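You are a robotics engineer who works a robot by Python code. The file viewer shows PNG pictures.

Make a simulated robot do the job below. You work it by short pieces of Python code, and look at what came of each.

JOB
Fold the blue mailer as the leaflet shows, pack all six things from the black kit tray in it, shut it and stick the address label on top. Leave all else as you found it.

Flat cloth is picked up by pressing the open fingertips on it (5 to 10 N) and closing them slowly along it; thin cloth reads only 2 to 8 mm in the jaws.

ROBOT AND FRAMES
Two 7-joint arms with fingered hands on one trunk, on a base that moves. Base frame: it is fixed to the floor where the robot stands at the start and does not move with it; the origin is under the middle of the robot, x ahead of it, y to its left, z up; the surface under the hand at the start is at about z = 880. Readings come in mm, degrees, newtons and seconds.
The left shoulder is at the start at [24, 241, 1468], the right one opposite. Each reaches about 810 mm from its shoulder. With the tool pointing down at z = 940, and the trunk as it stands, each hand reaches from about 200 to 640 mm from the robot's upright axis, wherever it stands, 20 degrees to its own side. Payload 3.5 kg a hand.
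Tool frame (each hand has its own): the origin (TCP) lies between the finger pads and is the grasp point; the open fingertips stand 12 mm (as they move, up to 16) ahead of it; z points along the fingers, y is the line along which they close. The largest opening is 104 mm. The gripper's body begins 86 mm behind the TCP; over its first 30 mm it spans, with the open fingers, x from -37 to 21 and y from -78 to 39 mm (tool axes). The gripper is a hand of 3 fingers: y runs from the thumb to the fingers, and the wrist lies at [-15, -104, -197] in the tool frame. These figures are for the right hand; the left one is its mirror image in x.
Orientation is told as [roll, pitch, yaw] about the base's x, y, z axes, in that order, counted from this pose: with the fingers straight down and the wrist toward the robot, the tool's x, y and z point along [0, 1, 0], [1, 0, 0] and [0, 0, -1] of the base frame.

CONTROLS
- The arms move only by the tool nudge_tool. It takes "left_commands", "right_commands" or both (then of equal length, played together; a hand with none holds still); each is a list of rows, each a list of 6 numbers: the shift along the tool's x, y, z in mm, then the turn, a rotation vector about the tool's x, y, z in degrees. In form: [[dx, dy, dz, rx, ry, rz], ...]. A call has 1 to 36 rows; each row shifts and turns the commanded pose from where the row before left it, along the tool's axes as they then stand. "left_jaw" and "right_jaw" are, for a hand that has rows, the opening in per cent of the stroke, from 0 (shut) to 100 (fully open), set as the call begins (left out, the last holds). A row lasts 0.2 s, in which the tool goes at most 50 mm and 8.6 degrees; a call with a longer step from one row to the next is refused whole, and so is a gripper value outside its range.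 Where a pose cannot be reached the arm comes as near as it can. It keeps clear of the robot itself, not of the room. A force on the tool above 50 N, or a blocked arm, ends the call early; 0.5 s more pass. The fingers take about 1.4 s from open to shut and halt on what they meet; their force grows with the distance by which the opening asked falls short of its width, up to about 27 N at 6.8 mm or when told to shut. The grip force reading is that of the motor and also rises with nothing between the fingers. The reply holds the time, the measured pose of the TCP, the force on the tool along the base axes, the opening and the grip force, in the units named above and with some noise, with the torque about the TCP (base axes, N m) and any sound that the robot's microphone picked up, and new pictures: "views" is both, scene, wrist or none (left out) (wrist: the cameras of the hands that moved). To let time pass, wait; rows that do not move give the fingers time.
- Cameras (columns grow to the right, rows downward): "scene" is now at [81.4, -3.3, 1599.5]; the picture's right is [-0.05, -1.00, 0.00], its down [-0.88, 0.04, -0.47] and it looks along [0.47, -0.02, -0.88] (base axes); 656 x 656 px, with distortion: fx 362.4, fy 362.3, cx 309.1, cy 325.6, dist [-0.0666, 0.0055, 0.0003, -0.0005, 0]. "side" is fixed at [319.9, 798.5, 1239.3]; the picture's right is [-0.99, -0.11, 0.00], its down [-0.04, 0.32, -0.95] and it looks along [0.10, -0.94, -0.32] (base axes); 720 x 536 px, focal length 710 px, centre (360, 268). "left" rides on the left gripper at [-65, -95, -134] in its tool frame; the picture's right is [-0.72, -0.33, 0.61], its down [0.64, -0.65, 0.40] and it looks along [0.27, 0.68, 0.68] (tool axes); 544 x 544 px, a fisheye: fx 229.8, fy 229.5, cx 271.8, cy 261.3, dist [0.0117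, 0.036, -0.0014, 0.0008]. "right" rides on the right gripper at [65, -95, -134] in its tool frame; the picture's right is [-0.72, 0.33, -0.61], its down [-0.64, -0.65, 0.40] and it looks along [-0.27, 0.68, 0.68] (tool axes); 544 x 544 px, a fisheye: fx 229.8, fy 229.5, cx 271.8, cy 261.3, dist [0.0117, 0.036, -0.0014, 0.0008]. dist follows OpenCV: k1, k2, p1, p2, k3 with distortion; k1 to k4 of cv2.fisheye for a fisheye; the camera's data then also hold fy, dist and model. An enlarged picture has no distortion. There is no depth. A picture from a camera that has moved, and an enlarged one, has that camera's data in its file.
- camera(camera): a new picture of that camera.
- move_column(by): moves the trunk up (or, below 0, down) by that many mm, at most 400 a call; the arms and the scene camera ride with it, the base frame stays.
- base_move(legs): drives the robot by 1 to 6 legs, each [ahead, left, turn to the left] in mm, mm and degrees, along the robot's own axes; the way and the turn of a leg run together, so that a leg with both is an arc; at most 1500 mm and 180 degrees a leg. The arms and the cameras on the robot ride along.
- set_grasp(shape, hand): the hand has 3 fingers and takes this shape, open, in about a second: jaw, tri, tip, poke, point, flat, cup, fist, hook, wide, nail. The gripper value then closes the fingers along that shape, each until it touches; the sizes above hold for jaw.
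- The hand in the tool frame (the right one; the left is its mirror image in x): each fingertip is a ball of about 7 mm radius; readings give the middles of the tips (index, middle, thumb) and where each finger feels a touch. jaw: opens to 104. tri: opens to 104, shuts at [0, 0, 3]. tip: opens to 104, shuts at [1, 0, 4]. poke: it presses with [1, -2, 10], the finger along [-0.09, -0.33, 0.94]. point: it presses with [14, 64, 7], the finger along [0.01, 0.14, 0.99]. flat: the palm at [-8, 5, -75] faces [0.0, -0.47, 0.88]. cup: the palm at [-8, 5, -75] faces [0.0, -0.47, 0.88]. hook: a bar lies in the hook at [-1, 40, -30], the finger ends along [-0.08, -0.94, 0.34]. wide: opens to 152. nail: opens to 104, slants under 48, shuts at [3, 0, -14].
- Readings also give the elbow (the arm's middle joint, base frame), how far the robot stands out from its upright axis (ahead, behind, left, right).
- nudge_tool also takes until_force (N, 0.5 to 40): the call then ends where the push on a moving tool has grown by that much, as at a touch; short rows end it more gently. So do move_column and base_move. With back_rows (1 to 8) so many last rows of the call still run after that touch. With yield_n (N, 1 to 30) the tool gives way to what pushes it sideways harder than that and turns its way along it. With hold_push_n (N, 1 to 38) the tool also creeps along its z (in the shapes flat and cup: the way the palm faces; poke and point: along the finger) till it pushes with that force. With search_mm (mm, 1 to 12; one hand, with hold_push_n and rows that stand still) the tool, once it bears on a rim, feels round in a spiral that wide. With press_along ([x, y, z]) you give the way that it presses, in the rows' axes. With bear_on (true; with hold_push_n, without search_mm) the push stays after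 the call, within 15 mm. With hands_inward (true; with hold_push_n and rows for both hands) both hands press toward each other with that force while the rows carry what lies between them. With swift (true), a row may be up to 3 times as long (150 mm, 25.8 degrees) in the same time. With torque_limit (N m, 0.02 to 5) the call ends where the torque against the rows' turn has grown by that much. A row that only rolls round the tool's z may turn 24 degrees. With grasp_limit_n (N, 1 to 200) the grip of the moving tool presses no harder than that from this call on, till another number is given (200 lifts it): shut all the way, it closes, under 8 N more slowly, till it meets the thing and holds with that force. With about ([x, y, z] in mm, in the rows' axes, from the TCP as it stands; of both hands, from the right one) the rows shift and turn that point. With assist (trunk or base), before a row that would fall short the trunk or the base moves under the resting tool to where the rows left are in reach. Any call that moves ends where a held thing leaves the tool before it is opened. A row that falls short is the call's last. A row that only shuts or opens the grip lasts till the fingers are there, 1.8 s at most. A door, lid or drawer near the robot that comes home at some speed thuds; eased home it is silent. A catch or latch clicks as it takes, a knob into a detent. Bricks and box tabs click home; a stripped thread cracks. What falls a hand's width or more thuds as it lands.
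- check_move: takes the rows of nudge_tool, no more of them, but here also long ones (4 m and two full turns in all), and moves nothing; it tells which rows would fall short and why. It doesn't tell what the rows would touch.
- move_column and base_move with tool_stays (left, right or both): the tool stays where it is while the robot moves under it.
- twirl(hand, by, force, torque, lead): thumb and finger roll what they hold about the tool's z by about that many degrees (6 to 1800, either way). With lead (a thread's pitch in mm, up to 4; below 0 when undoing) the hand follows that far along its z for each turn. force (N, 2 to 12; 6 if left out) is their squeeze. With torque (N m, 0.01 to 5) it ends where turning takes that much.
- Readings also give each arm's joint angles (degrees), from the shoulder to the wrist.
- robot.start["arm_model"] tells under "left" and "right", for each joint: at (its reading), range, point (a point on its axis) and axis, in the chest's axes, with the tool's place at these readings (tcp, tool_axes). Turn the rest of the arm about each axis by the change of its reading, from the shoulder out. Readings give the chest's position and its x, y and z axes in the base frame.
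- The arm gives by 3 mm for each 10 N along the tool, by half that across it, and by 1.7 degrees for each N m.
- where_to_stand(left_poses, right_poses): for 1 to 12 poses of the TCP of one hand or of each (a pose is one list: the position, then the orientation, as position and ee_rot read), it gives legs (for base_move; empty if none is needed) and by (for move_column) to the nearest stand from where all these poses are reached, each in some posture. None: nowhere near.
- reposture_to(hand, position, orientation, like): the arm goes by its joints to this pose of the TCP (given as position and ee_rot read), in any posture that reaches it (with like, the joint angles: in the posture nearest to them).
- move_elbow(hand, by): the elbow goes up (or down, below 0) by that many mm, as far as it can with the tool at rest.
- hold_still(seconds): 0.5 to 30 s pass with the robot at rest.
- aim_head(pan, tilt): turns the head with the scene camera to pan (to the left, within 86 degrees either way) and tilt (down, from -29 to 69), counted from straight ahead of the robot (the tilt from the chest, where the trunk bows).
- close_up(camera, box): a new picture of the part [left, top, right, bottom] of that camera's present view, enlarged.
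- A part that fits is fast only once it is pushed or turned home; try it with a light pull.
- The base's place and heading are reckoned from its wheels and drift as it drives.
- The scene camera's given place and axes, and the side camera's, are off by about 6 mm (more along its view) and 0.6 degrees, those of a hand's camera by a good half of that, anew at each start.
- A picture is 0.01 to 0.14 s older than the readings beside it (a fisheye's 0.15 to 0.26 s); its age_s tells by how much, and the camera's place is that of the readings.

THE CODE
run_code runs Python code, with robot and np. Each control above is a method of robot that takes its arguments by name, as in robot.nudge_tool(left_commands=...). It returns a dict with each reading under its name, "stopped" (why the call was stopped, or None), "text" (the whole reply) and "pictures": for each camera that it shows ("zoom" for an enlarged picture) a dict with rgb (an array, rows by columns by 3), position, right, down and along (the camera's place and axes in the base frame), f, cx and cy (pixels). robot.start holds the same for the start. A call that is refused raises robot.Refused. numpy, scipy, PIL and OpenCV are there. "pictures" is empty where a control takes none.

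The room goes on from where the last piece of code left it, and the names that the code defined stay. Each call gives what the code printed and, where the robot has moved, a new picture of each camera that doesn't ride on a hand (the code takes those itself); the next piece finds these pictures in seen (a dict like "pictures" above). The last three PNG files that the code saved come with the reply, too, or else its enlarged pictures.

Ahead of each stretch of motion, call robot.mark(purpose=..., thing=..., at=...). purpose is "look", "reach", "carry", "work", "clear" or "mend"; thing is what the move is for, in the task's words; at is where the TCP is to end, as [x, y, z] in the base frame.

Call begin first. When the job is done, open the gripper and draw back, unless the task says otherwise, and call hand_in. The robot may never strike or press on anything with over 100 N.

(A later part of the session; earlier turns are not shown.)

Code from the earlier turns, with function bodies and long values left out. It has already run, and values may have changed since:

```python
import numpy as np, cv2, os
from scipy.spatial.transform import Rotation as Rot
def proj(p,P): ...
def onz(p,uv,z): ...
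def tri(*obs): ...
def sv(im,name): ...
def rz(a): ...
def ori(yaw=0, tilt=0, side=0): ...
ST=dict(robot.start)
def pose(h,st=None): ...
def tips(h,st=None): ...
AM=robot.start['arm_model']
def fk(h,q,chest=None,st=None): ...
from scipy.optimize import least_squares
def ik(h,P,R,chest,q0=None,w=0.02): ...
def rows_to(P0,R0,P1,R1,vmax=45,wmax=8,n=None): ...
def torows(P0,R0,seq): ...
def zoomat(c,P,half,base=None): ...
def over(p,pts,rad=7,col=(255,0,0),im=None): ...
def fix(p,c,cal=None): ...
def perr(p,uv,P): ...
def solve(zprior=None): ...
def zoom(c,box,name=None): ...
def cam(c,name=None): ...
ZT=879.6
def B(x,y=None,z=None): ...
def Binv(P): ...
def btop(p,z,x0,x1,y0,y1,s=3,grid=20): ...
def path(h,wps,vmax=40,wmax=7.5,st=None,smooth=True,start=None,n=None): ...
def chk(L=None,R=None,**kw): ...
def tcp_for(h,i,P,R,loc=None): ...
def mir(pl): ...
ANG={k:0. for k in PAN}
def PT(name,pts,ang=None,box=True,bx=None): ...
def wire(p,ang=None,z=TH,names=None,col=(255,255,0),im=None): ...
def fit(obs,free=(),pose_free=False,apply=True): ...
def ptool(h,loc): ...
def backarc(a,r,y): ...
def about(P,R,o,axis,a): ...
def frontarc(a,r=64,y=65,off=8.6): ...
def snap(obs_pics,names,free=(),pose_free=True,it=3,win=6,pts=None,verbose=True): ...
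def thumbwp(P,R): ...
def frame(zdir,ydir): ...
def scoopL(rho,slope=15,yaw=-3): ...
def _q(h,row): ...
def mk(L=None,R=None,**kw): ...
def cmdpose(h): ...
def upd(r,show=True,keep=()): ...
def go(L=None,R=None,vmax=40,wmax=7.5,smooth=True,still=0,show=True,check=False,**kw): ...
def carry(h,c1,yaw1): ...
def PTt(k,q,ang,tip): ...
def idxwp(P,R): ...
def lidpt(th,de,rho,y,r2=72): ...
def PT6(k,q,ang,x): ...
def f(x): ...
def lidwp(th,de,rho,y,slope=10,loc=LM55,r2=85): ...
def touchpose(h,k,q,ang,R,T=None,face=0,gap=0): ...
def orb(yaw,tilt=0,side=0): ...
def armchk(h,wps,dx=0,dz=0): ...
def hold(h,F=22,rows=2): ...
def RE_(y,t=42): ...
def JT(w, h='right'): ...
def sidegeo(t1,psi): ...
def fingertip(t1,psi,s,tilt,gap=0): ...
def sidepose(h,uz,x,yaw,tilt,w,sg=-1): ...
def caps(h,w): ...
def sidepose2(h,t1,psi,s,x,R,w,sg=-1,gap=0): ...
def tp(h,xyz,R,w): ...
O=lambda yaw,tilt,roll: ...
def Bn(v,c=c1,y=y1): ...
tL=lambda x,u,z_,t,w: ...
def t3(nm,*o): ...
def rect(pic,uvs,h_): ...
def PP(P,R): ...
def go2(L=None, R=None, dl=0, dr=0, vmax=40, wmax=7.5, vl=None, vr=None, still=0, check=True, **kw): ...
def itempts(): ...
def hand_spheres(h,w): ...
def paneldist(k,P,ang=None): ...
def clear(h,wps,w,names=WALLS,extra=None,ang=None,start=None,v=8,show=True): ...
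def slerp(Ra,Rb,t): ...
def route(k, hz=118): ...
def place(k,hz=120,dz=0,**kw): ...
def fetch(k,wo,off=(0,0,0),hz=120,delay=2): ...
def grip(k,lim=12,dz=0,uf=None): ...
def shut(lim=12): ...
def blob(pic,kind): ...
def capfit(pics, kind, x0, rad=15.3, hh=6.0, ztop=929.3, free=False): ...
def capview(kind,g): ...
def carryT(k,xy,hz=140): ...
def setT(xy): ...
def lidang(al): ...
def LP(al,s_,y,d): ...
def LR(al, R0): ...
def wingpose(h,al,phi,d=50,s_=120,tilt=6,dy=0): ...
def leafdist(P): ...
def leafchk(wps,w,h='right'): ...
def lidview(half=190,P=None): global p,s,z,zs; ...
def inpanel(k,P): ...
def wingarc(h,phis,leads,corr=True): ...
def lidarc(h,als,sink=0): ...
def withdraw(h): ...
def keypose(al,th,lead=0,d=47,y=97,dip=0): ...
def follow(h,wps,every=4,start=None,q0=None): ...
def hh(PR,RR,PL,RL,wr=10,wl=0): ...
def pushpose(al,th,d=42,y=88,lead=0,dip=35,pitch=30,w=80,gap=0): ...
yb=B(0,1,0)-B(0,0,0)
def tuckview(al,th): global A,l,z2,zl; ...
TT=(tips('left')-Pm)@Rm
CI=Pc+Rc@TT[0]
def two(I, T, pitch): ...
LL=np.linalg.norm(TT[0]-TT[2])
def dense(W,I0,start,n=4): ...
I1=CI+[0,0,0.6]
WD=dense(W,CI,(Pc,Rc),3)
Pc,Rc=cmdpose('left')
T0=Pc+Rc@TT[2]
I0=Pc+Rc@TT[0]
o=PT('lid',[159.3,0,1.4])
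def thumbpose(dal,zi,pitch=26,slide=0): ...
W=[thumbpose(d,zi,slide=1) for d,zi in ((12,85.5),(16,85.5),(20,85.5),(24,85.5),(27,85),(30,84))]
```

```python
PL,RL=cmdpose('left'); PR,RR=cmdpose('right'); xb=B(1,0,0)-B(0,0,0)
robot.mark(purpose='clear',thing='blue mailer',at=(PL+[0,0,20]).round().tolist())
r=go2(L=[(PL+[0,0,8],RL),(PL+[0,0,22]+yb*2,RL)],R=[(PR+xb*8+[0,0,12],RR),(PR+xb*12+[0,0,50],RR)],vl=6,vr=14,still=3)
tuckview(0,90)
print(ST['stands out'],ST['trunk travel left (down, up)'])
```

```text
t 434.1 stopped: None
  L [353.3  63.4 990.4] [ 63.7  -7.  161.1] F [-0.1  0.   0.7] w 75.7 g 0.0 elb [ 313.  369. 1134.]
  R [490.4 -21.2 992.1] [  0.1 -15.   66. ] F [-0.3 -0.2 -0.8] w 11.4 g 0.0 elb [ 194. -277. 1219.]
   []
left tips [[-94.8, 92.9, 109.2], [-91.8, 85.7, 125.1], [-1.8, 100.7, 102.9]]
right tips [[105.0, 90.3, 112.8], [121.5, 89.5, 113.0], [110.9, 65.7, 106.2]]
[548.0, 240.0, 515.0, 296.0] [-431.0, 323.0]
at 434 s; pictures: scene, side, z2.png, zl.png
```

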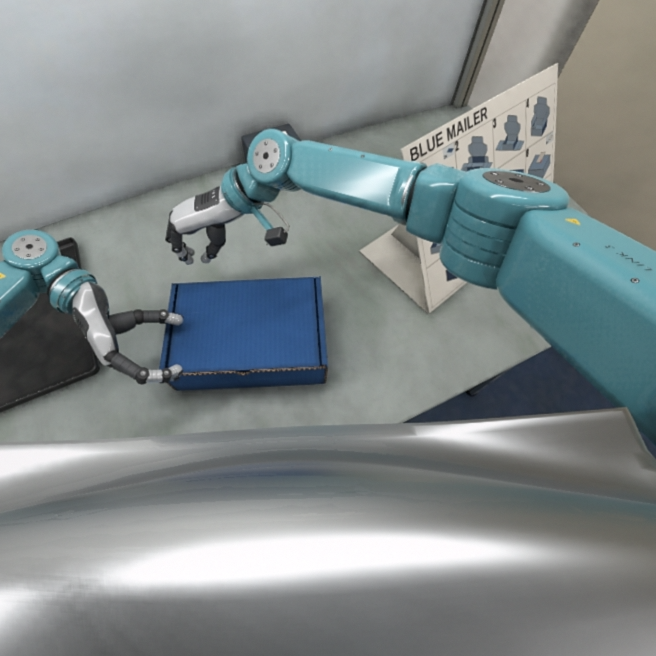

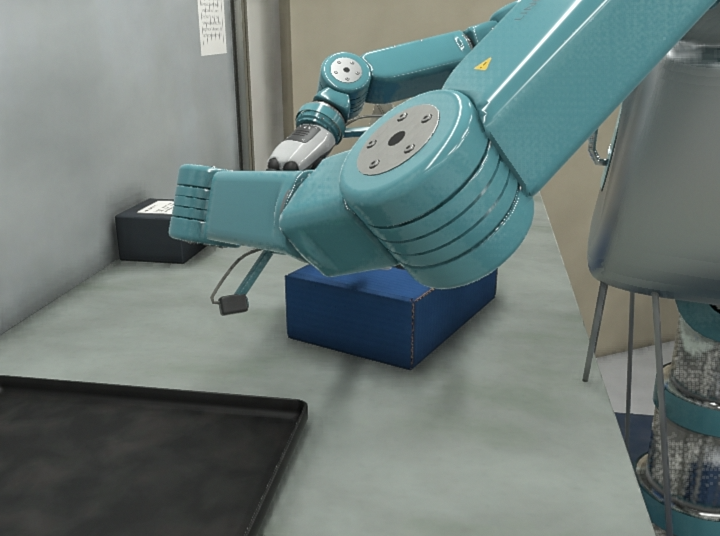

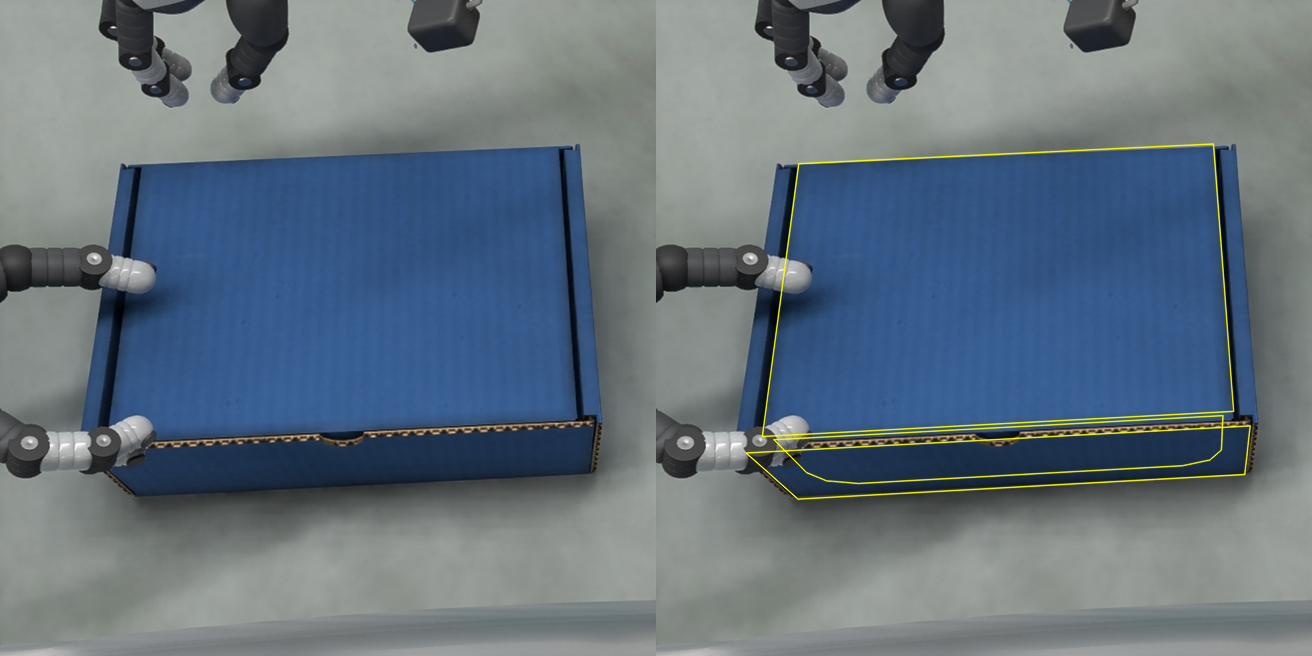

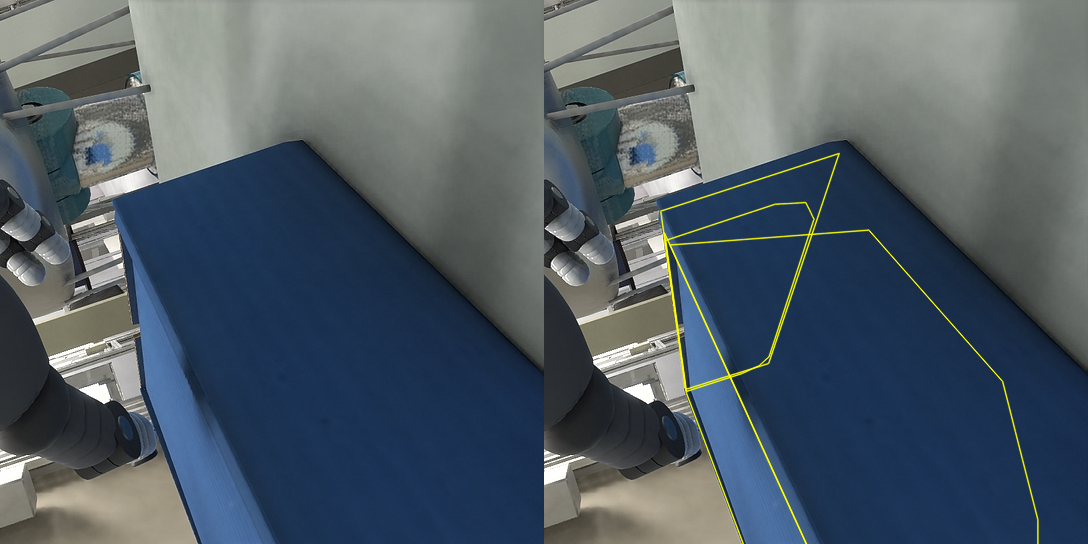

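```python
ANG.update(lid=lidang(-1),tuck=90)
print(ST['robot x, y, heading'],ST['chest position'],np.round(ST['chest axes'],3).tolist())
def stand(x,y,hd,dz=0):
    x0,y0,h0=ST['robot x, y, heading']; Rz=rz(hd-h0)
    return {'chest position':Rz@(np.array(ST['chest position'])-[x0,y0,0])+[x,y,dz],'chest axes':(Rz@np.array(ST['chest axes']).T).T}
def ik2(h,P,R,st,q0=None,w=0.05):
    m=AM[h]; rg=np.array(m['range']); q0=np.array(ST[h+'_joint angles'] if q0 is None else q0,float)
    def f(q):
        p_,A_,_=fk(h,q,None,st); return np.r_[p_-P,Rot.from_matrix(A_@R.T).as_rotvec()*200,w*(q-q0)]
    s_=least_squares(f,np.clip(q0,rg[:,0]+1.1,rg[:,1]-1.1),bounds=(rg[:,0]+1,rg[:,1]-1))
    return s_.x,np.linalg.norm(s_.fun[:6]),fk(h,s_.x,None,st)[2]
def boxdist(P):
    Q=Binv(np.atleast_2d(P)); d=np.maximum(np.abs(Q-[0,0,40])-[84,127,41],0); return np.linalg.norm(d,axis=1)
def armclear(h,P,R,pts,w=20):
    S=hand_spheres(h,w); Wd=P+S[:,:3]@R.T; F=np.linspace(pts[3],pts[5],10); rad=np.linspace(65,50,10)
    return dict(hl=round((leafdist(Wd)-S[:,3]).min()),fl=round((leafdist(F)-rad).min()),hb=round((boxdist(Wd)-S[:,3]).min()),fb=round((boxdist(F)-rad).min()),tab=round((Wd[:,2]-S[:,3]).min()-ZT))
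G=np.array([676,-275,955.])
for stv in ((-10,34,0,0),(0,40,0,0),(0,70,0,0),(0,70,5,0),(0,70,5,-50),(0,100,5,-50)):
  for yw,tl in ((-8,55),(-14,55),(-14,48)):
    st=stand(*stv); q=np.array([40,10,-30,60,10,10,0.]); out=[]
    for dP in ((-50,8,10),(0,0,0)):
        P=G+dP; R=ori(yw,tl); q,e,pts=ik2('right',P,R,st,q); out.append(armclear('right',P,R,pts))
    print(stv,yw,tl,q.round(),round(e,1),'elb',pts[3].round(),'wr',pts[5].round(),out[1],'pre',out[0]['fl'],out[0]['fb'])
```

```text
[-9.7, 33.7, -24.6] [7.3, 26.8, 1336.9] [[0.907, -0.418, -0.047], [0.419, 0.908, 0.0], [0.043, -0.02, 0.999]]
(-10, 34, 0, 0) -8 55 [31.  4.  3. 46.  9. 18. -7.] 0.1 elb [ 196. -231. 1085.] wr [ 455. -259.  983.] {'hl': 93, 'fl': 38, 'hb': 48, 'fb': 21, 'tab': 51} pre 46 13
(-10, 34, 0, 0) -14 55 [ 32.  -2.  14.  46.   7.  19. -16.] 0.1 elb [ 200. -201. 1087.] wr [ 457. -236.  983.] {'hl': 109, 'fl': 65, 'hb': 38, 'fb': 5, 'tab': 51} pre 73 -5
(-10, 34, 0, 0) -14 48 [ 34.  17. -31.  53. 104.  27. -70.] 0.1 elb [ 201. -281. 1099.] wr [ 462. -237. 1009.] {'hl': 101, 'fl': 27, 'hb': 52, 'fb': 35, 'tab': 53} pre 36 24
(0, 40, 0, 0) -8 55 [28.  5.  4. 50.  9. 16. -6.] 0.1 elb [ 193. -229. 1077.] wr [ 455. -259.  983.] {'hl': 93, 'fl': 40, 'hb': 48, 'fb': 19, 'tab': 51} pre 47 12
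(0, 40, 0, 0) -14 55 [ 29.  -2.  14.  50.   6.  17. -14.] 0.1 elb [ 198. -196. 1079.] wr [ 457. -236.  983.] {'hl': 109, 'fl': 67, 'hb': 38, 'fb': 3, 'tab': 51} pre 74 -5
(0, 40, 0, 0) -14 48 [ 32.  19. -31.  57. 108.  28. -72.] 0.1 elb [ 200. -286. 1095.] wr [ 462. -237. 1009.] {'hl': 101, 'fl': 25, 'hb': 52, 'fb': 35, 'tab': 53} pre 34 24
(0, 70, 0, 0) -8 55 [29. 10.  0. 48. 11. 17. -2.] 0.1 elb [ 196. -222. 1083.] wr [ 455. -259.  983.] {'hl': 93, 'fl': 43, 'hb': 48, 'fb': 19, 'tab': 51} pre 48 12
(0, 70, 0, 0) -14 55 [ 30.   2.  12.  48.   8.  17. -11.] 0.1 elb [ 200. -189. 1081.] wr [ 457. -236.  983.] {'hl': 109, 'fl': 70, 'hb': 38, 'fb': 3, 'tab': 51} pre 75 -5
(0, 70, 0, 0) -14 48 [29. -0. 16. 56. -2.  4. -6.] 0.0 elb [ 198. -177. 1079.] wr [ 462. -237. 1009.] {'hl': 101, 'fl': 71, 'hb': 52, 'fb': 20, 'tab': 53} pre 72 16
(0, 70, 5, 0) -8 55 [23. 12.  7. 56. 11. 14. -2.] 0.0 elb [ 191. -220. 1069.] wr [ 455. -259.  983.] {'hl': 93, 'fl': 44, 'hb': 48, 'fb': 16, 'tab': 51} pre 48 12
(0, 70, 5, 0) -14 55 [ 24.   4.  17.  57.   7.  14. -10.] 0.0 elb [ 196. -183. 1066.] wr [ 457. -236.  983.] {'hl': 109, 'fl': 73, 'hb': 38, 'fb': -1, 'tab': 51} pre 76 -6
(0, 70, 5, 0) -14 48 [24.  2. 20. 63. -1.  1. -4.] 0.0 elb [ 196. -174. 1066.] wr [ 462. -237. 1009.] {'hl': 101, 'fl': 72, 'hb': 52, 'fb': 16, 'tab': 53} pre 73 15
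(0, 70, 5, -50) -8 55 [20. 11. 10. 70.  7.  2.  0.] 0.0 elb [ 180. -217. 1013.] wr [ 455. -259.  983.] {'hl': 93, 'fl': 47, 'hb': 48, 'fb': 6, 'tab': 51} pre 50 8
(0, 70, 5, -50) -14 55 [ 23.  28. -23.  71. 106.  30. -72.] 0.1 elb [ 189. -289. 1042.] wr [ 457. -236.  983.] {'hl': 109, 'fl': 24, 'hb': 38, 'fb': 11, 'tab': 51} pre 32 2
(0, 70, 5, -50) -14 48 [ 23.   2.  19.  75.  -6. -10.   2.] 0.0 elb [ 190. -173. 1013.] wr [ 462. -237. 1009.] {'hl': 101, 'fl': 75, 'hb': 52, 'fb': -1, 'tab': 53} pre 74 6
(0, 100, 5, -50) -8 55 [21. 16.  8. 68. 10.  4.  2.] 0.0 elb [ 181. -213. 1020.] wr [ 455. -259.  983.] {'hl': 93, 'fl': 49, 'hb': 48, 'fb': 6, 'tab': 51} pre 51 8
(0, 100, 5, -50) -14 55 [22.  7. 17. 69.  3.  3. -3.] 0.0 elb [ 187. -169. 1014.] wr [ 457. -236.  983.] {'hl': 109, 'fl': 80, 'hb': 38, 'fb': -16, 'tab': 51} pre 79 -11
(0, 100, 5, -50) -14 48 [ 23.   7.  17.  73.  -2. -10.   3.] 0.0 elb [ 190. -172. 1016.] wr [ 462. -237. 1009.] {'hl': 101, 'fl': 76, 'hb': 52, 'fb': 0, 'tab': 53} pre 74 7
at 434 s; pictures: none, as the robot has not moved
```

```python
robot.mark(purpose='reach',thing='address label',at=[678,-275,958])
r=upd(robot.base_move(legs=[[0,0,24.6]]))
print(ST['robot x, y, heading'],ST['chest position'])
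p=cam('scene'); s=cam('side')
LBc=np.array([[666.8,-236.5,954.9],[661.1,-311.8,954.9],[774.8,-320.1,954.9],[780.1,-244.7,954.9]])
z=zoomat('scene',LBc.mean(0),45,p); zs=zoomat('side',LBc.mean(0),70,s); z2=zoomat('scene',B(0,0,70),110,p)
sv(over(z,LBc),'z.png'); sv(over(zs,LBc),'zs.png'); sv(wire(z2,names=['front','lid','outL','outR'],z=0),'z2.png')
```

```text
t 435.8 stopped: None
  L [309.6 208.9 990.2] [  63.7   -7.  -174.6] F [ 0.  -0.6 -0.4] w 75.9 g 0.1 elb [ 148.  473. 1138.]
  R [470.6 188.1 993.1] [  0.1 -15.1  90.4] F [ 0.1  0.4 -0.4] w 11.4 g 0.0 elb [ 304. -164. 1218.]
[-11.4, 35.3, -0.5] [9.7, 33.6, 1336.2]
at 436 s; pictures: scene, side, z.png, zs.png, z2.png
```

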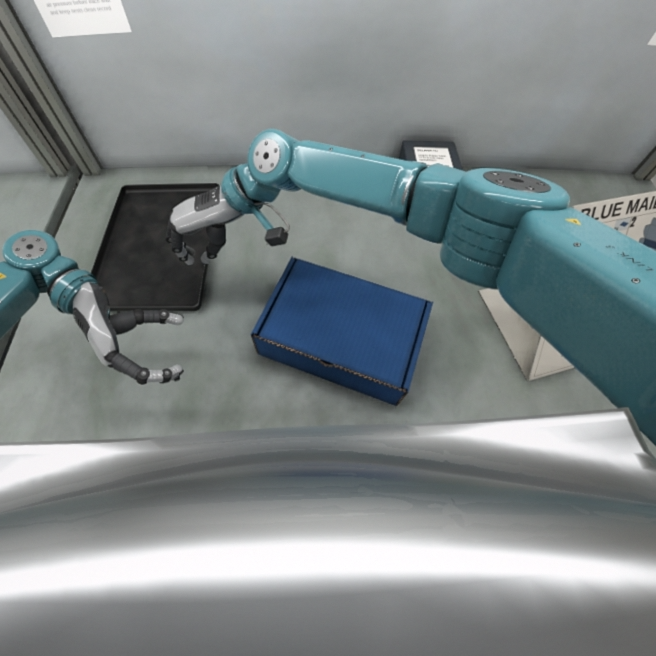

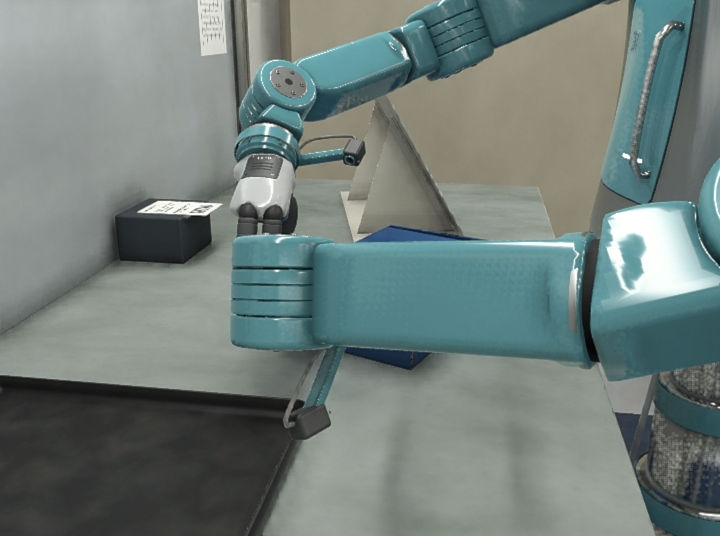

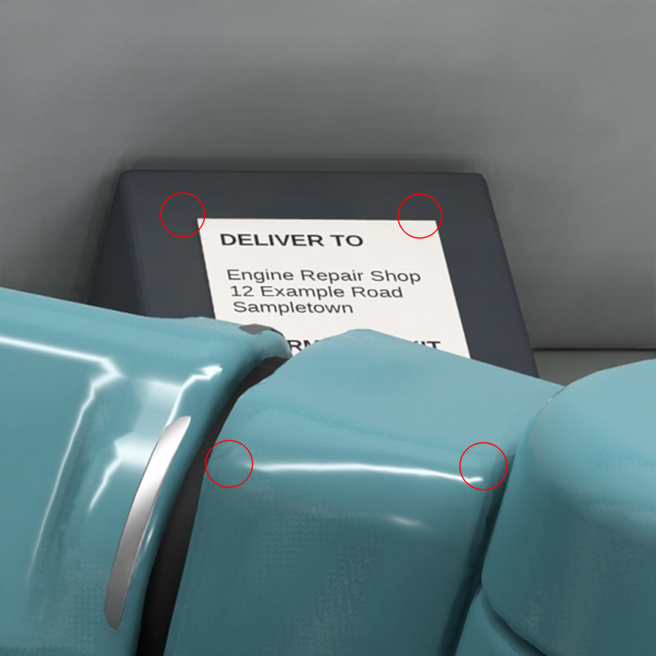

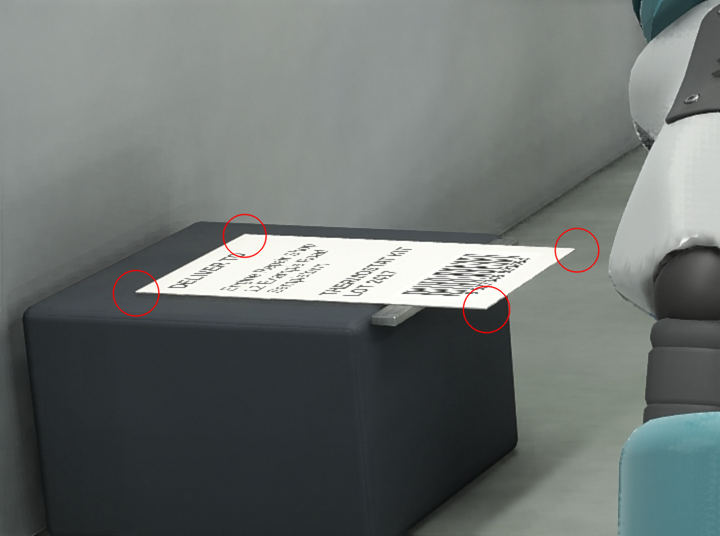

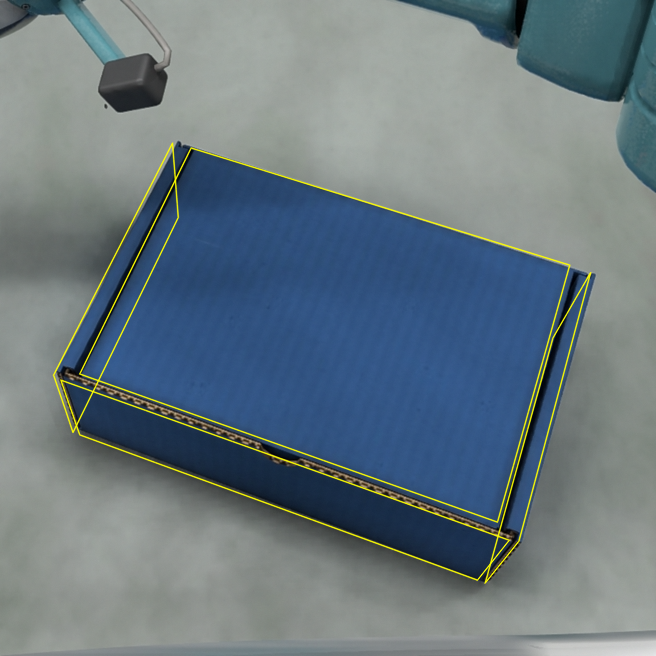

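```python
G=np.array([676,-280,958.]); RG=ori(-8,53)
WR=[(np.array([545,20,1035.]),ori(48,24)),(np.array([600,-170,1025.]),ori(8,38)),(G+[-52,7,22],ori(-8,49))]
WL=[(np.array([350,225,1040.]),slerp(pose('left')[1],ori(-75,15),.4)),(np.array([400,230,1060.]),ori(-75,15))]
def trace(h,W,st=None,start=None,q=None,w=20,every=3):
    st=st or ST; pth=path(h,W,start=start or cmdpose(h),vmax=25,wmax=6); m={}
    for i,(P,R) in enumerate(pth):
        q,e,pts=ik2(h,P,R,st,q); c=armclear(h,P,R,pts,w)
        for k in c: m[k]=min(m.get(k,1e9),c[k])
        if i%every==0 or i==len(pth)-1: print('  ',P.round(),q.round(),round(e,1),'elb',pts[3].round(),'wr',pts[5].round(),c)
    print(m); return q
q=trace('right',WR+[(G,RG)],w=45); q=trace('left',WL)
chk(L=WL,R=WR)
```

```text
[ 480.  170. 1000.] [ 70.   3. -88.  58. 111. -37. -53.] 0.0 elb [ 309. -196. 1222.] wr [ 482.   14. 1161.] {'hl': 301, 'fl': 118, 'hb': 85, 'fb': 150, 'tab': 102}
   [ 507.  113. 1020.] [ 76.  16. -96.  75. 100. -22. -28.] 0.1 elb [ 312. -266. 1247.] wr [ 467.  -45. 1172.] {'hl': 240, 'fl': 86, 'hb': 62, 'fb': 162, 'tab': 121}
   [ 532.   55. 1033.] [ 72.  27. -90.  86.  62. -21.  11.] 0.1 elb [ 291. -319. 1235.] wr [ 449.  -95. 1176.] {'hl': 189, 'fl': 65, 'hb': 58, 'fb': 166, 'tab': 132}
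   [ 553.   -4. 1035.] [ 59.  33. -74.  93.  36. -28.  28.] 0.0 elb [ 253. -351. 1192.] wr [ 431. -137. 1167.] {'hl': 145, 'fl': 55, 'hb': 82, 'fb': 158, 'tab': 132}
   [ 572.  -67. 1033.] [ 46.  36. -60.  97.  17. -31.  39.] 0.0 elb [ 214. -367. 1158.] wr [ 414. -172. 1150.] {'hl': 108, 'fl': 51, 'hb': 109, 'fb': 139, 'tab': 128}
   [ 589. -129. 1029.] [ 35.  36. -47.  97.   0. -33.  49.] 0.0 elb [ 179. -368. 1128.] wr [ 403. -200. 1131.] {'hl': 81, 'fl': 46, 'hb': 102, 'fb': 119, 'tab': 122}
   [ 604. -192. 1021.] [ 26.  32. -35.  94. -16. -32.  57.] 0.0 elb [ 152. -355. 1101.] wr [ 400. -225. 1105.] {'hl': 59, 'fl': 36, 'hb': 86, 'fb': 98, 'tab': 112}
   [ 616. -258.  993.] [ 18.  23. -19.  84. -38. -20.  65.] 0.0 elb [ 127. -316. 1070.] wr [ 400. -258. 1054.] {'hl': 36, 'fl': 17, 'hb': 62, 'fb': 64, 'tab': 82}
   [ 652. -279.  966.] [ 24.  -3.  16.  64. -61.   7.  52.] 0.1 elb [ 165. -202. 1065.] wr [ 432. -263. 1007.] {'hl': 65, 'fl': 43, 'hb': 45, 'fb': 27, 'tab': 53}
   [ 676. -280.  958.] [ 33.  -6.  29.  50. -57.  18.  36.] 0.1 elb [ 203. -190. 1089.] wr [ 456. -264.  993.] {'hl': 87, 'fl': 50, 'hb': 55, 'fb': 23, 'tab': 44}
{'hl': 36, 'fl': 17, 'hb': 42, 'fb': 23, 'tab': 44}
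   [315. 212. 998.] [ 27.  46. -39.  85. -56.  98.  15.] 0.0 elb [ 145.  479. 1143.] wr [ 407.  396. 1086.] {'hl': 538, 'fl': 680, 'hb': 106, 'fb': 276, 'tab': 89}
   [ 330.  219. 1020.] [ 26.  51. -37.  90. -51.  91.  30.] 0.0 elb [ 136.  496. 1157.] wr [ 399.  412. 1111.] {'hl': 540, 'fl': 694, 'hb': 117, 'fb': 299, 'tab': 117}
   [ 345.  224. 1037.] [ 25.  55. -35.  95. -49.  81.  45.] 0.0 elb [ 127.  511. 1172.] wr [ 389.  420. 1135.] {'hl': 541, 'fl': 701, 'hb': 127, 'fb': 315, 'tab': 141}
   [ 359.  226. 1045.] [ 26.  59. -36. 100. -50.  71.  60.] 0.0 elb [ 122.  522. 1187.] wr [ 380.  420. 1155.] {'hl': 541, 'fl': 702, 'hb': 133, 'fb': 324, 'tab': 149}
   [ 372.  228. 1052.] [ 28.  62. -38. 104. -53.  62.  78.] 0.0 elb [ 121.  531. 1202.] wr [ 374.  414. 1177.] {'hl': 538, 'fl': 696, 'hb': 140, 'fb': 330, 'tab': 155}
   [ 385.  229. 1057.] [ 32.  64. -41. 108. -60.  55.  99.] 0.0 elb [ 126.  536. 1216.] wr [ 371.  403. 1198.] {'hl': 535, 'fl': 686, 'hb': 146, 'fb': 333, 'tab': 161}
   [ 396.  230. 1060.] [ 38.  64. -46. 110. -71.  51. 123.] 0.0 elb [ 137.  536. 1226.] wr [ 373.  387. 1218.] {'hl': 530, 'fl': 672, 'hb': 152, 'fb': 334, 'tab': 165}
   [ 400.  230. 1060.] [ 40.  64. -47. 111. -75.  52. 131.] 0.0 elb [ 142.  535. 1227.] wr [ 375.  381. 1223.] {'hl': 528, 'fl': 666, 'hb': 154, 'fb': 334, 'tab': 166}
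{'hl': 528, 'fl': 666, 'hb': 106, 'fb': 276, 'tab': 89}
17 rows; every row is in reach
left fingertips at the last pose, as now bent (base frame): [[406.0, 185.0, 1068.0], [423.0, 189.0, 1068.0], [388.0, 273.0, 1045.0]]
right fingertips at the last pose, as now bent (base frame): [[634.0, -269.0, 987.0], [632.0, -286.0, 987.0], [617.0, -273.0, 968.0]]
at 436 s; pictures: scene, side
```

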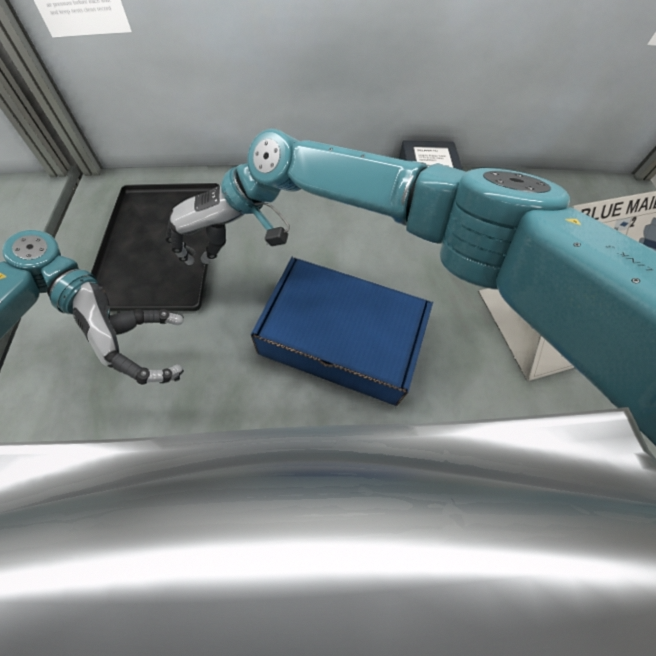

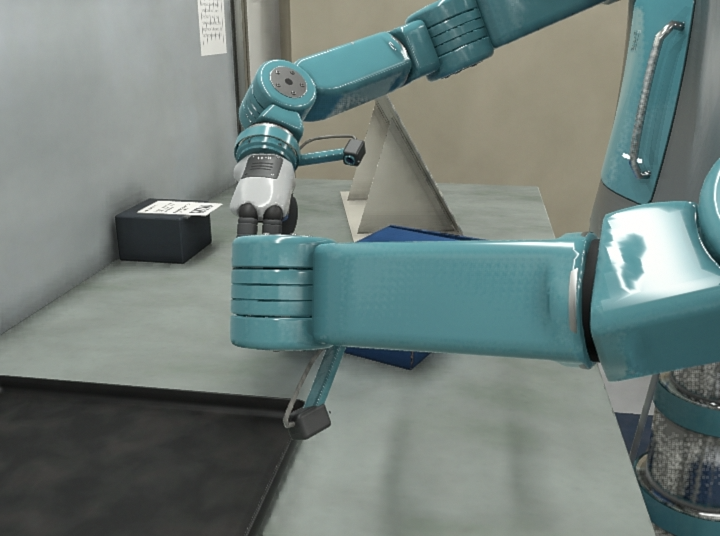

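```python
WR=[(np.array([550,30,1035.]),ori(45,24)),(np.array([605,-130,1028.]),ori(8,36)),(np.array([620,-228,1000.]),ori(-7,45))]
q=trace('right',WR,w=45,every=6)
robot.mark(purpose='reach',thing='address label',at=G.round().tolist())
r=go2(R=WR,vmax=40,still=1,right_jaw=45)
print(ST['right_joint angles'])
p=cam('scene'); s=cam('side'); rr=cam('right')
z=zoomat('scene',LBc.mean(0)+[-20,0,0],60,p); zr=zoomat('right',LBc.mean(0)+[-25,-5,0],70,rr)
sv(over(z,LBc),'z.png'); sv(over(zr,LBc),'zr.png'); sv(rr['rgb'],'r.png')
```

```text
[ 480.  172. 1000.] [ 71.   3. -88.  58. 111. -37. -53.] 0.0 elb [ 309. -194. 1222.] wr [ 482.   17. 1161.] {'hl': 304, 'fl': 120, 'hb': 87, 'fb': 150, 'tab': 102}
   [ 533.   69. 1032.] [ 70.  24. -88.  85.  57. -23.  15.] 0.1 elb [ 293. -307. 1227.] wr [ 448.  -80. 1176.] {'hl': 204, 'fl': 68, 'hb': 59, 'fb': 166, 'tab': 131}
   [ 580.  -46. 1033.] [ 47.  32. -61.  95.  12. -36.  44.] 0.0 elb [ 225. -347. 1153.] wr [ 418. -144. 1153.] {'hl': 136, 'fl': 59, 'hb': 107, 'fb': 139, 'tab': 129}
   [ 612. -168. 1021.] [ 30.  30. -41.  93. -21. -39.  63.] 0.0 elb [ 171. -341. 1104.] wr [ 407. -190. 1107.] {'hl': 93, 'fl': 52, 'hb': 87, 'fb': 95, 'tab': 112}
   [ 620. -228. 1000.] [ 24.  26. -32.  86. -42. -34.  76.] 0.0 elb [ 149. -326. 1084.] wr [ 406. -217. 1066.] {'hl': 74, 'fl': 40, 'hb': 58, 'fb': 60, 'tab': 89}
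{'hl': 74, 'fl': 40, 'hb': 58, 'fb': 60, 'tab': 89}
t 439.6 stopped: None
  L [309.4 209.2 990.2] [  63.7   -7.  -174.6] F [-0.9  0.8 -0.2] w 75.9 g 0.0 elb [ 150.  472. 1139.]
  R [ 618.9 -227.8  998.2] [  0.  -44.9  -6.8] F [ 0.2 -0.3 -0.4] w 46.2 g 0.1 elb [ 155. -339. 1097.]
   []
[26.0, 29.1, -37.8, 85.4, -41.6, -36.6, 81.3]
at 440 s; pictures: scene, side, z.png, zr.png, r.png
```

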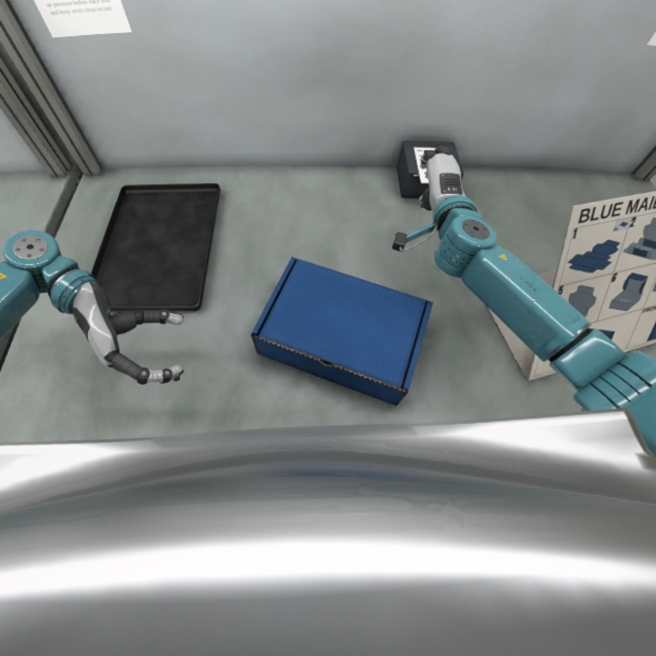

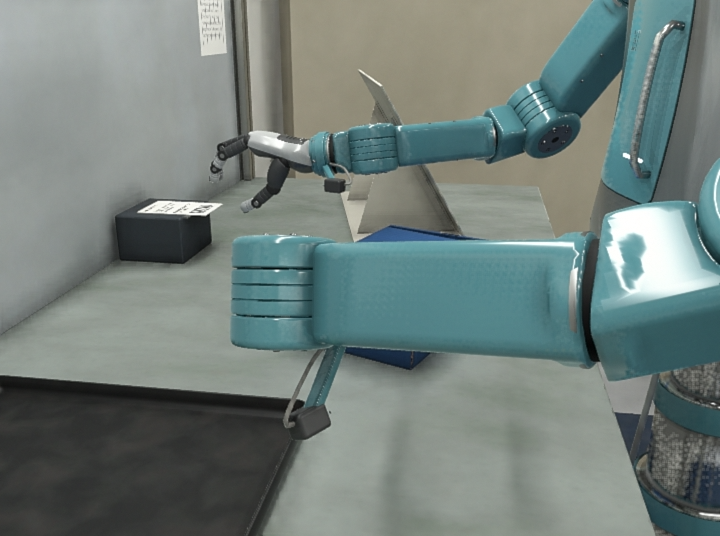

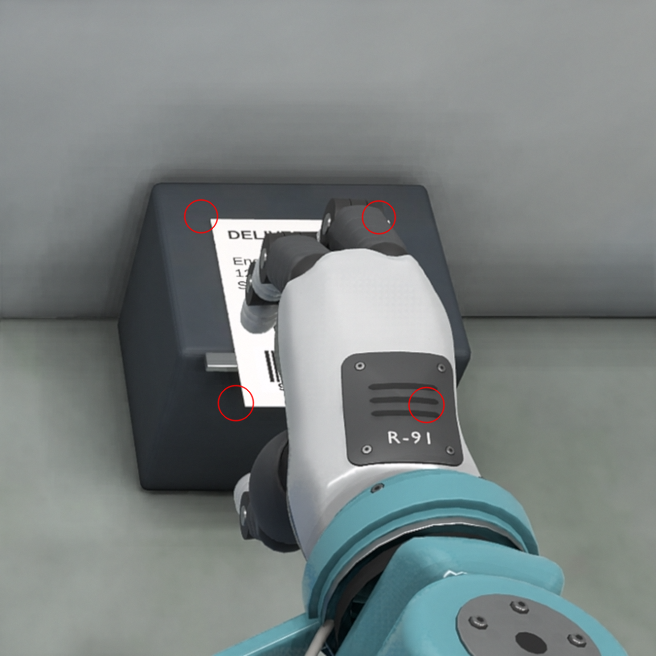

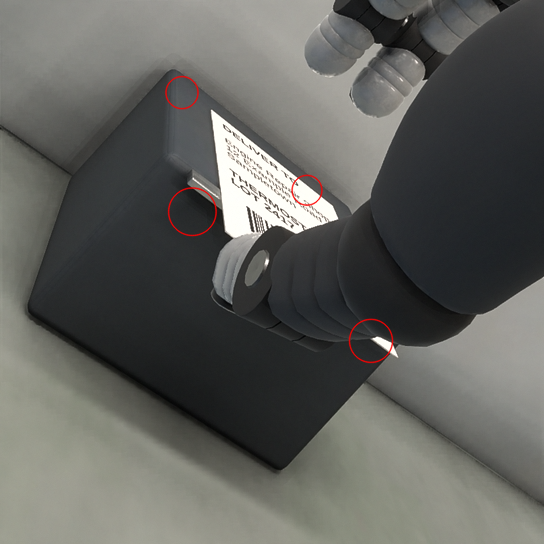

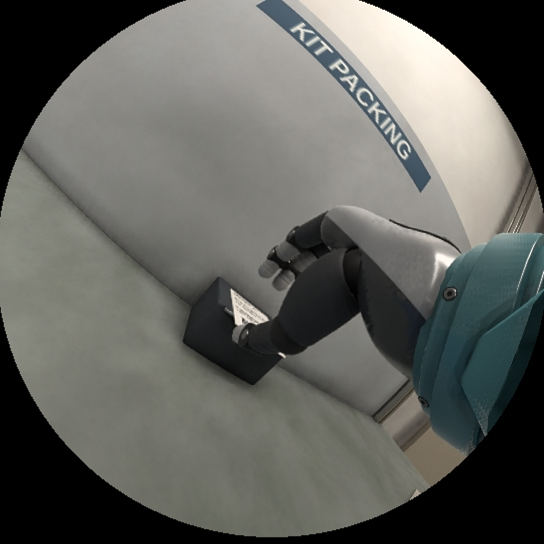

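```python
print('far-left',tri((z,(211,219)),(zr,(212,110))),'near-left',tri((z,(244,406)),(zr,(225,233))))
for zz_ in (953,955,957): print(zz_,onz(zr,(212,110),zz_).round(1),onz(zr,(225,233),zz_).round(1),onz(zr,(398,358),zz_).round(1),'scene',onz(z,(211,219),zz_).round(1),onz(z,(244,406),zz_).round(1))
# rigid fit of the label to both views
def labelpts(x): return np.array([[0,37.75,0],[0,-37.75,0],[113.5,-37.75,0],[113.5,37.75,0]])@rz(x[3]).T+x[:3]
def f(x):
    Lp=labelpts(x); return np.r_[perr(zr,(212,110),Lp[3]),perr(zr,(225,233),Lp[0]),perr(zr,(398,358),Lp[1]),.6*perr(z,(211,219),Lp[3]),.6*perr(z,(244,406),Lp[0])]
s_=least_squares(f,[664,-280,955,-4.2]); print(s_.x.round(1),np.linalg.norm(s_.fun.reshape(-1,3),axis=1).round(1))
# where the hand camera puts its own fingertips
sv(over(zr,tips('right')),'zr.png')
zs=zoomat('side',np.array([640,-250,980.]),80,s); sv(over(zs,np.r_[tips('right'),labelpts(s_.x)]),'zs.png')
```

```text
far-left (array([ 771.3, -251.9,  958.7]), [5.3, 5.3]) near-left (array([ 657.4, -240.4,  959.4]), [3.8, 3.8])
953 [ 796.4 -266.6  953. ] [ 672.6 -252.2  953. ] [ 666.9 -330.3  953. ] scene [ 780.4 -249.7  953. ] [ 666.8 -240.5  953. ]
955 [ 787.6 -263.4  955. ] [ 667.  -249.4  955. ] [ 661.5 -325.4  955. ] scene [ 777.7 -248.7  955. ] [ 664.5 -239.5  955. ]
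957 [ 778.7 -260.2  957. ] [ 661.5 -246.6  957. ] [ 656.1 -320.6  957. ] scene [ 775.  -247.6  957. ] [ 662.3 -238.5  957. ]
[ 656.1 -280.8  958.    -5.8] [3.1 2.4 0.9 4.5 3.2]
at 440 s; pictures: zr.png, zs.png
```

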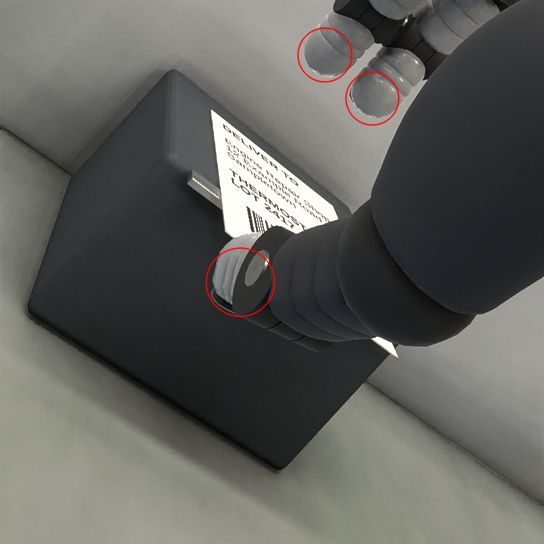

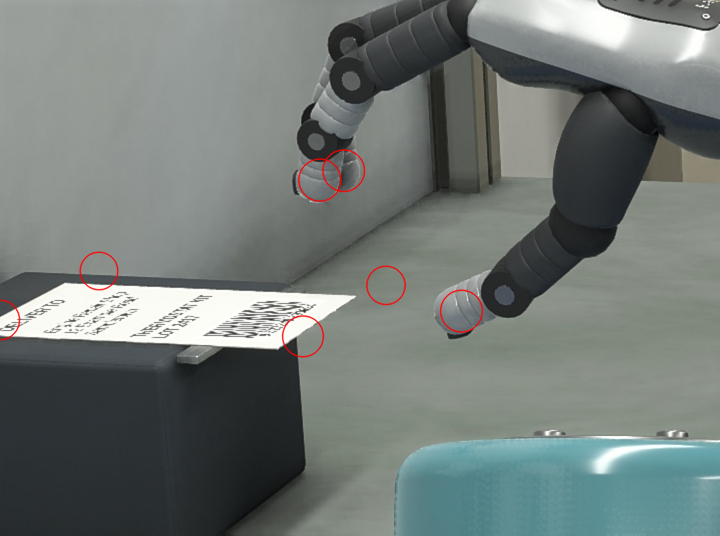

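```python
G=np.array([677,-285,958.]); RG=ori(-12,54)
WR=[(np.array([645,-266,975.]),ori(-11,50)),(G+[-14,3,2],RG),(G,RG)]
q=trace('right',WR,w=45,every=1)
# worst case: swing the elbow on its circle
for P,R in WR:
    q,e,pts=ik2('right',P,R,ST); sh=pts[1]; wr=pts[5]; ax=(wr-sh)/np.linalg.norm(wr-sh); out=[]
    for a in (-40,-20,0,20,40,60):
        el=sh+Rot.from_rotvec(ax*np.radians(a)).apply(pts[3]-sh); F=np.linspace(el,wr,14)
        out.append((el.round().tolist(),round(leafdist(F).min()),round(boxdist(F).min())))
    print(out)
chk(R=WR)
# leaflet edge as seen now
zl_=zoomat('scene',np.array([340,-340,1020.]),170,p); E=np.array([[262,-355,884],[411,-331,1151],[450,-318,880.]]); sv(over(zl_,E),'z.png'); print(onz(zl_,proj(zl_,E[0]),884))
```

```text
[ 628. -243.  991.] [ 26.  27. -36.  81. -49. -34.  87.] 0.0 elb [ 157. -331. 1091.] wr [ 413. -226. 1050.] {'hl': 70, 'fl': 29, 'hb': 48, 'fb': 50, 'tab': 80}
   [ 637. -257.  982.] [ 27.  26. -35.  75. -58. -32.  96.] 0.0 elb [ 161. -323. 1090.] wr [ 421. -234. 1034.] {'hl': 71, 'fl': 24, 'hb': 40, 'fb': 42, 'tab': 70}
   [ 648. -269.  972.] [ 29.  24. -36.  67. -69. -32. 107.] 0.1 elb [ 171. -316. 1092.] wr [ 430. -242. 1016.] {'hl': 76, 'fl': 18, 'hb': 36, 'fb': 34, 'tab': 59}
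   [ 660. -280.  961.] [ 33.  23. -40.  57. -81. -34. 123.] 0.1 elb [ 188. -310. 1100.] wr [ 441. -250.  995.] {'hl': 84, 'fl': 11, 'hb': 36, 'fb': 31, 'tab': 48}
   [ 677. -285.  958.] [ 38.  21. -44.  48. -87. -34. 132.] 0.1 elb [ 209. -298. 1111.] wr [ 458. -254.  989.] {'hl': 96, 'fl': 11, 'hb': 49, 'fb': 37, 'tab': 44}
{'hl': 70, 'fl': 11, 'hb': 36, 'fb': 31, 'tab': 44}
[([223.0, -364.0, 1166.0], 54, 88), ([195.0, -351.0, 1128.0], 61, 88), ([171.0, -323.0, 1096.0], 73, 88), ([156.0, -283.0, 1072.0], 88, 84), ([151.0, -236.0, 1060.0], 103, 80), ([156.0, -187.0, 1062.0], 115, 76)]
[([244.0, -337.0, 1168.0], 50, 89), ([221.0, -333.0, 1139.0], 54, 87), ([200.0, -317.0, 1112.0], 62, 84), ([185.0, -291.0, 1091.0], 75, 80), ([177.0, -257.0, 1077.0], 89, 74), ([178.0, -220.0, 1073.0], 103, 69)]
[([253.0, -321.0, 1169.0], 53, 98), ([234.0, -320.0, 1144.0], 55, 96), ([216.0, -308.0, 1121.0], 62, 91), ([203.0, -286.0, 1102.0], 73, 86), ([196.0, -258.0, 1089.0], 86, 80), ([195.0, -227.0, 1084.0], 99, 74)]
3 rows; every row is in reach
right fingertips at the last pose, as now bent (base frame): [[698.0, -284.0, 980.0], [694.0, -300.0, 980.0], [661.0, -282.0, 930.0]]
Traceback (most recent call last):
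  File "code202", line 13, in <module>
    zl_=zoomat('scene',np.array([340,-340,1020.]),170,p); E=np.array([[262,-355,884],[411,-331,1151],[450,-318,880.]]); sv(over(zl_,E),'z.png'); print(onz(zl_,proj(zl_,E[0]),884))
                                                                                                                                                       ~~~^^^^^^^^^^^^^^^^^^^^^^^^
  File "code3", line 37, in onz
    o,d=ray(p,uv); return o+d*(z-o[2])/d[2]
        ~~~^^^^^^
  File "code3", line 19, in ray
    a=(uv[0]-p['cx'])/fx; b=(uv[1]-p['cy'])/fy
                             ~~^^^
IndexError: index 1 is out of bounds for axis 0 with size 1
at 440 s; pictures: scene, side, z.png
```

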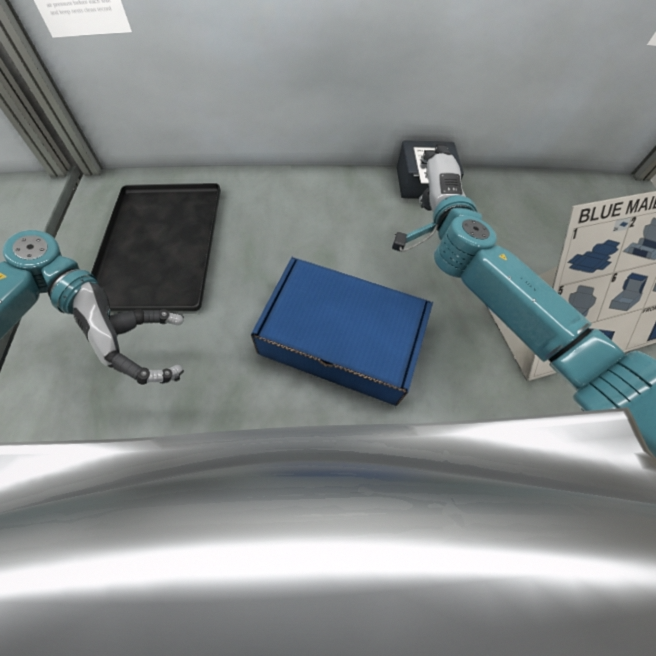

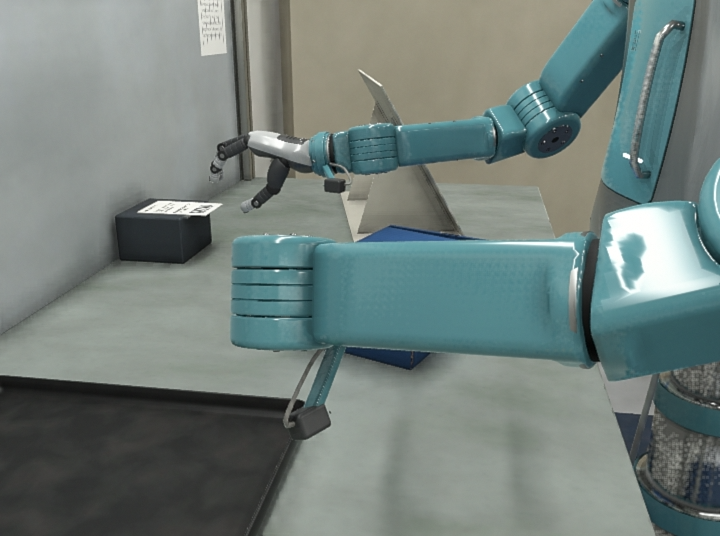

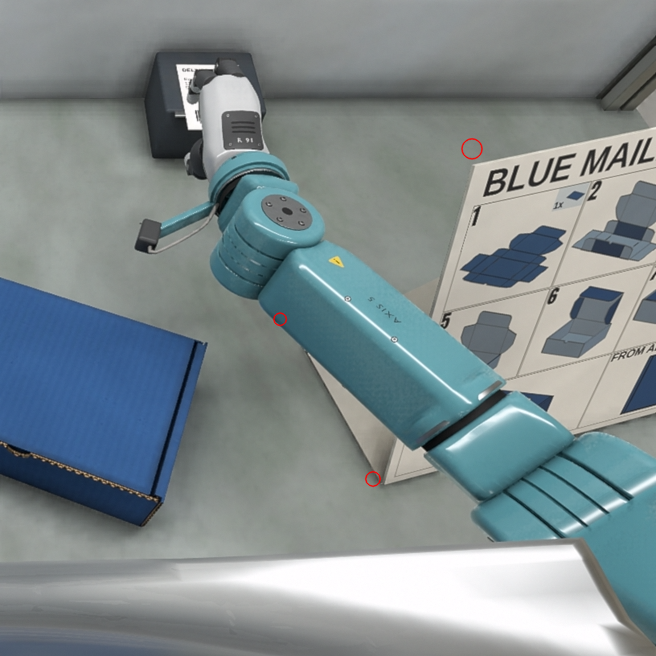

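```python
r=go2(R=WR,vmax=22,still=2)
print(ST['right_joint angles'],tips('right').round(1))
p=cam('scene'); s=cam('side'); rr=cam('right')
zs=zoomat('side',G+[5,0,0],55,s); zr=zoomat('right',G+[10,0,0],60,rr)
LB2=labelpts(np.array([664,-286,955,-4.5]))
sv(over(zs,tips('right')),'zs.png'); sv(over(zr,LB2,rad=3),'zr.png')
```

```text
t 441.2 stopped: None
  L [309.2 209.3 990.3] [  63.7   -6.9 -174.6] F [ 0.1 -0.4 -0.5] w 75.9 g 0.0 elb [ 150.  472. 1139.]
  R [ 677.3 -284.7  959.8] [  0.1 -54.1 -12.1] F [0.3 1.  0.3] w 46.2 g 0.0 elb [ 208. -292. 1107.]
   []
[36.9, 19.5, -39.5, 46.7, -91.3, -31.9, 133.0] [[ 699.4 -283.   981.9]
 [ 694.5 -299.4  981.9]
 [ 661.6 -280.9  931.6]]
at 441 s; pictures: scene, side, zs.png, zr.png
```

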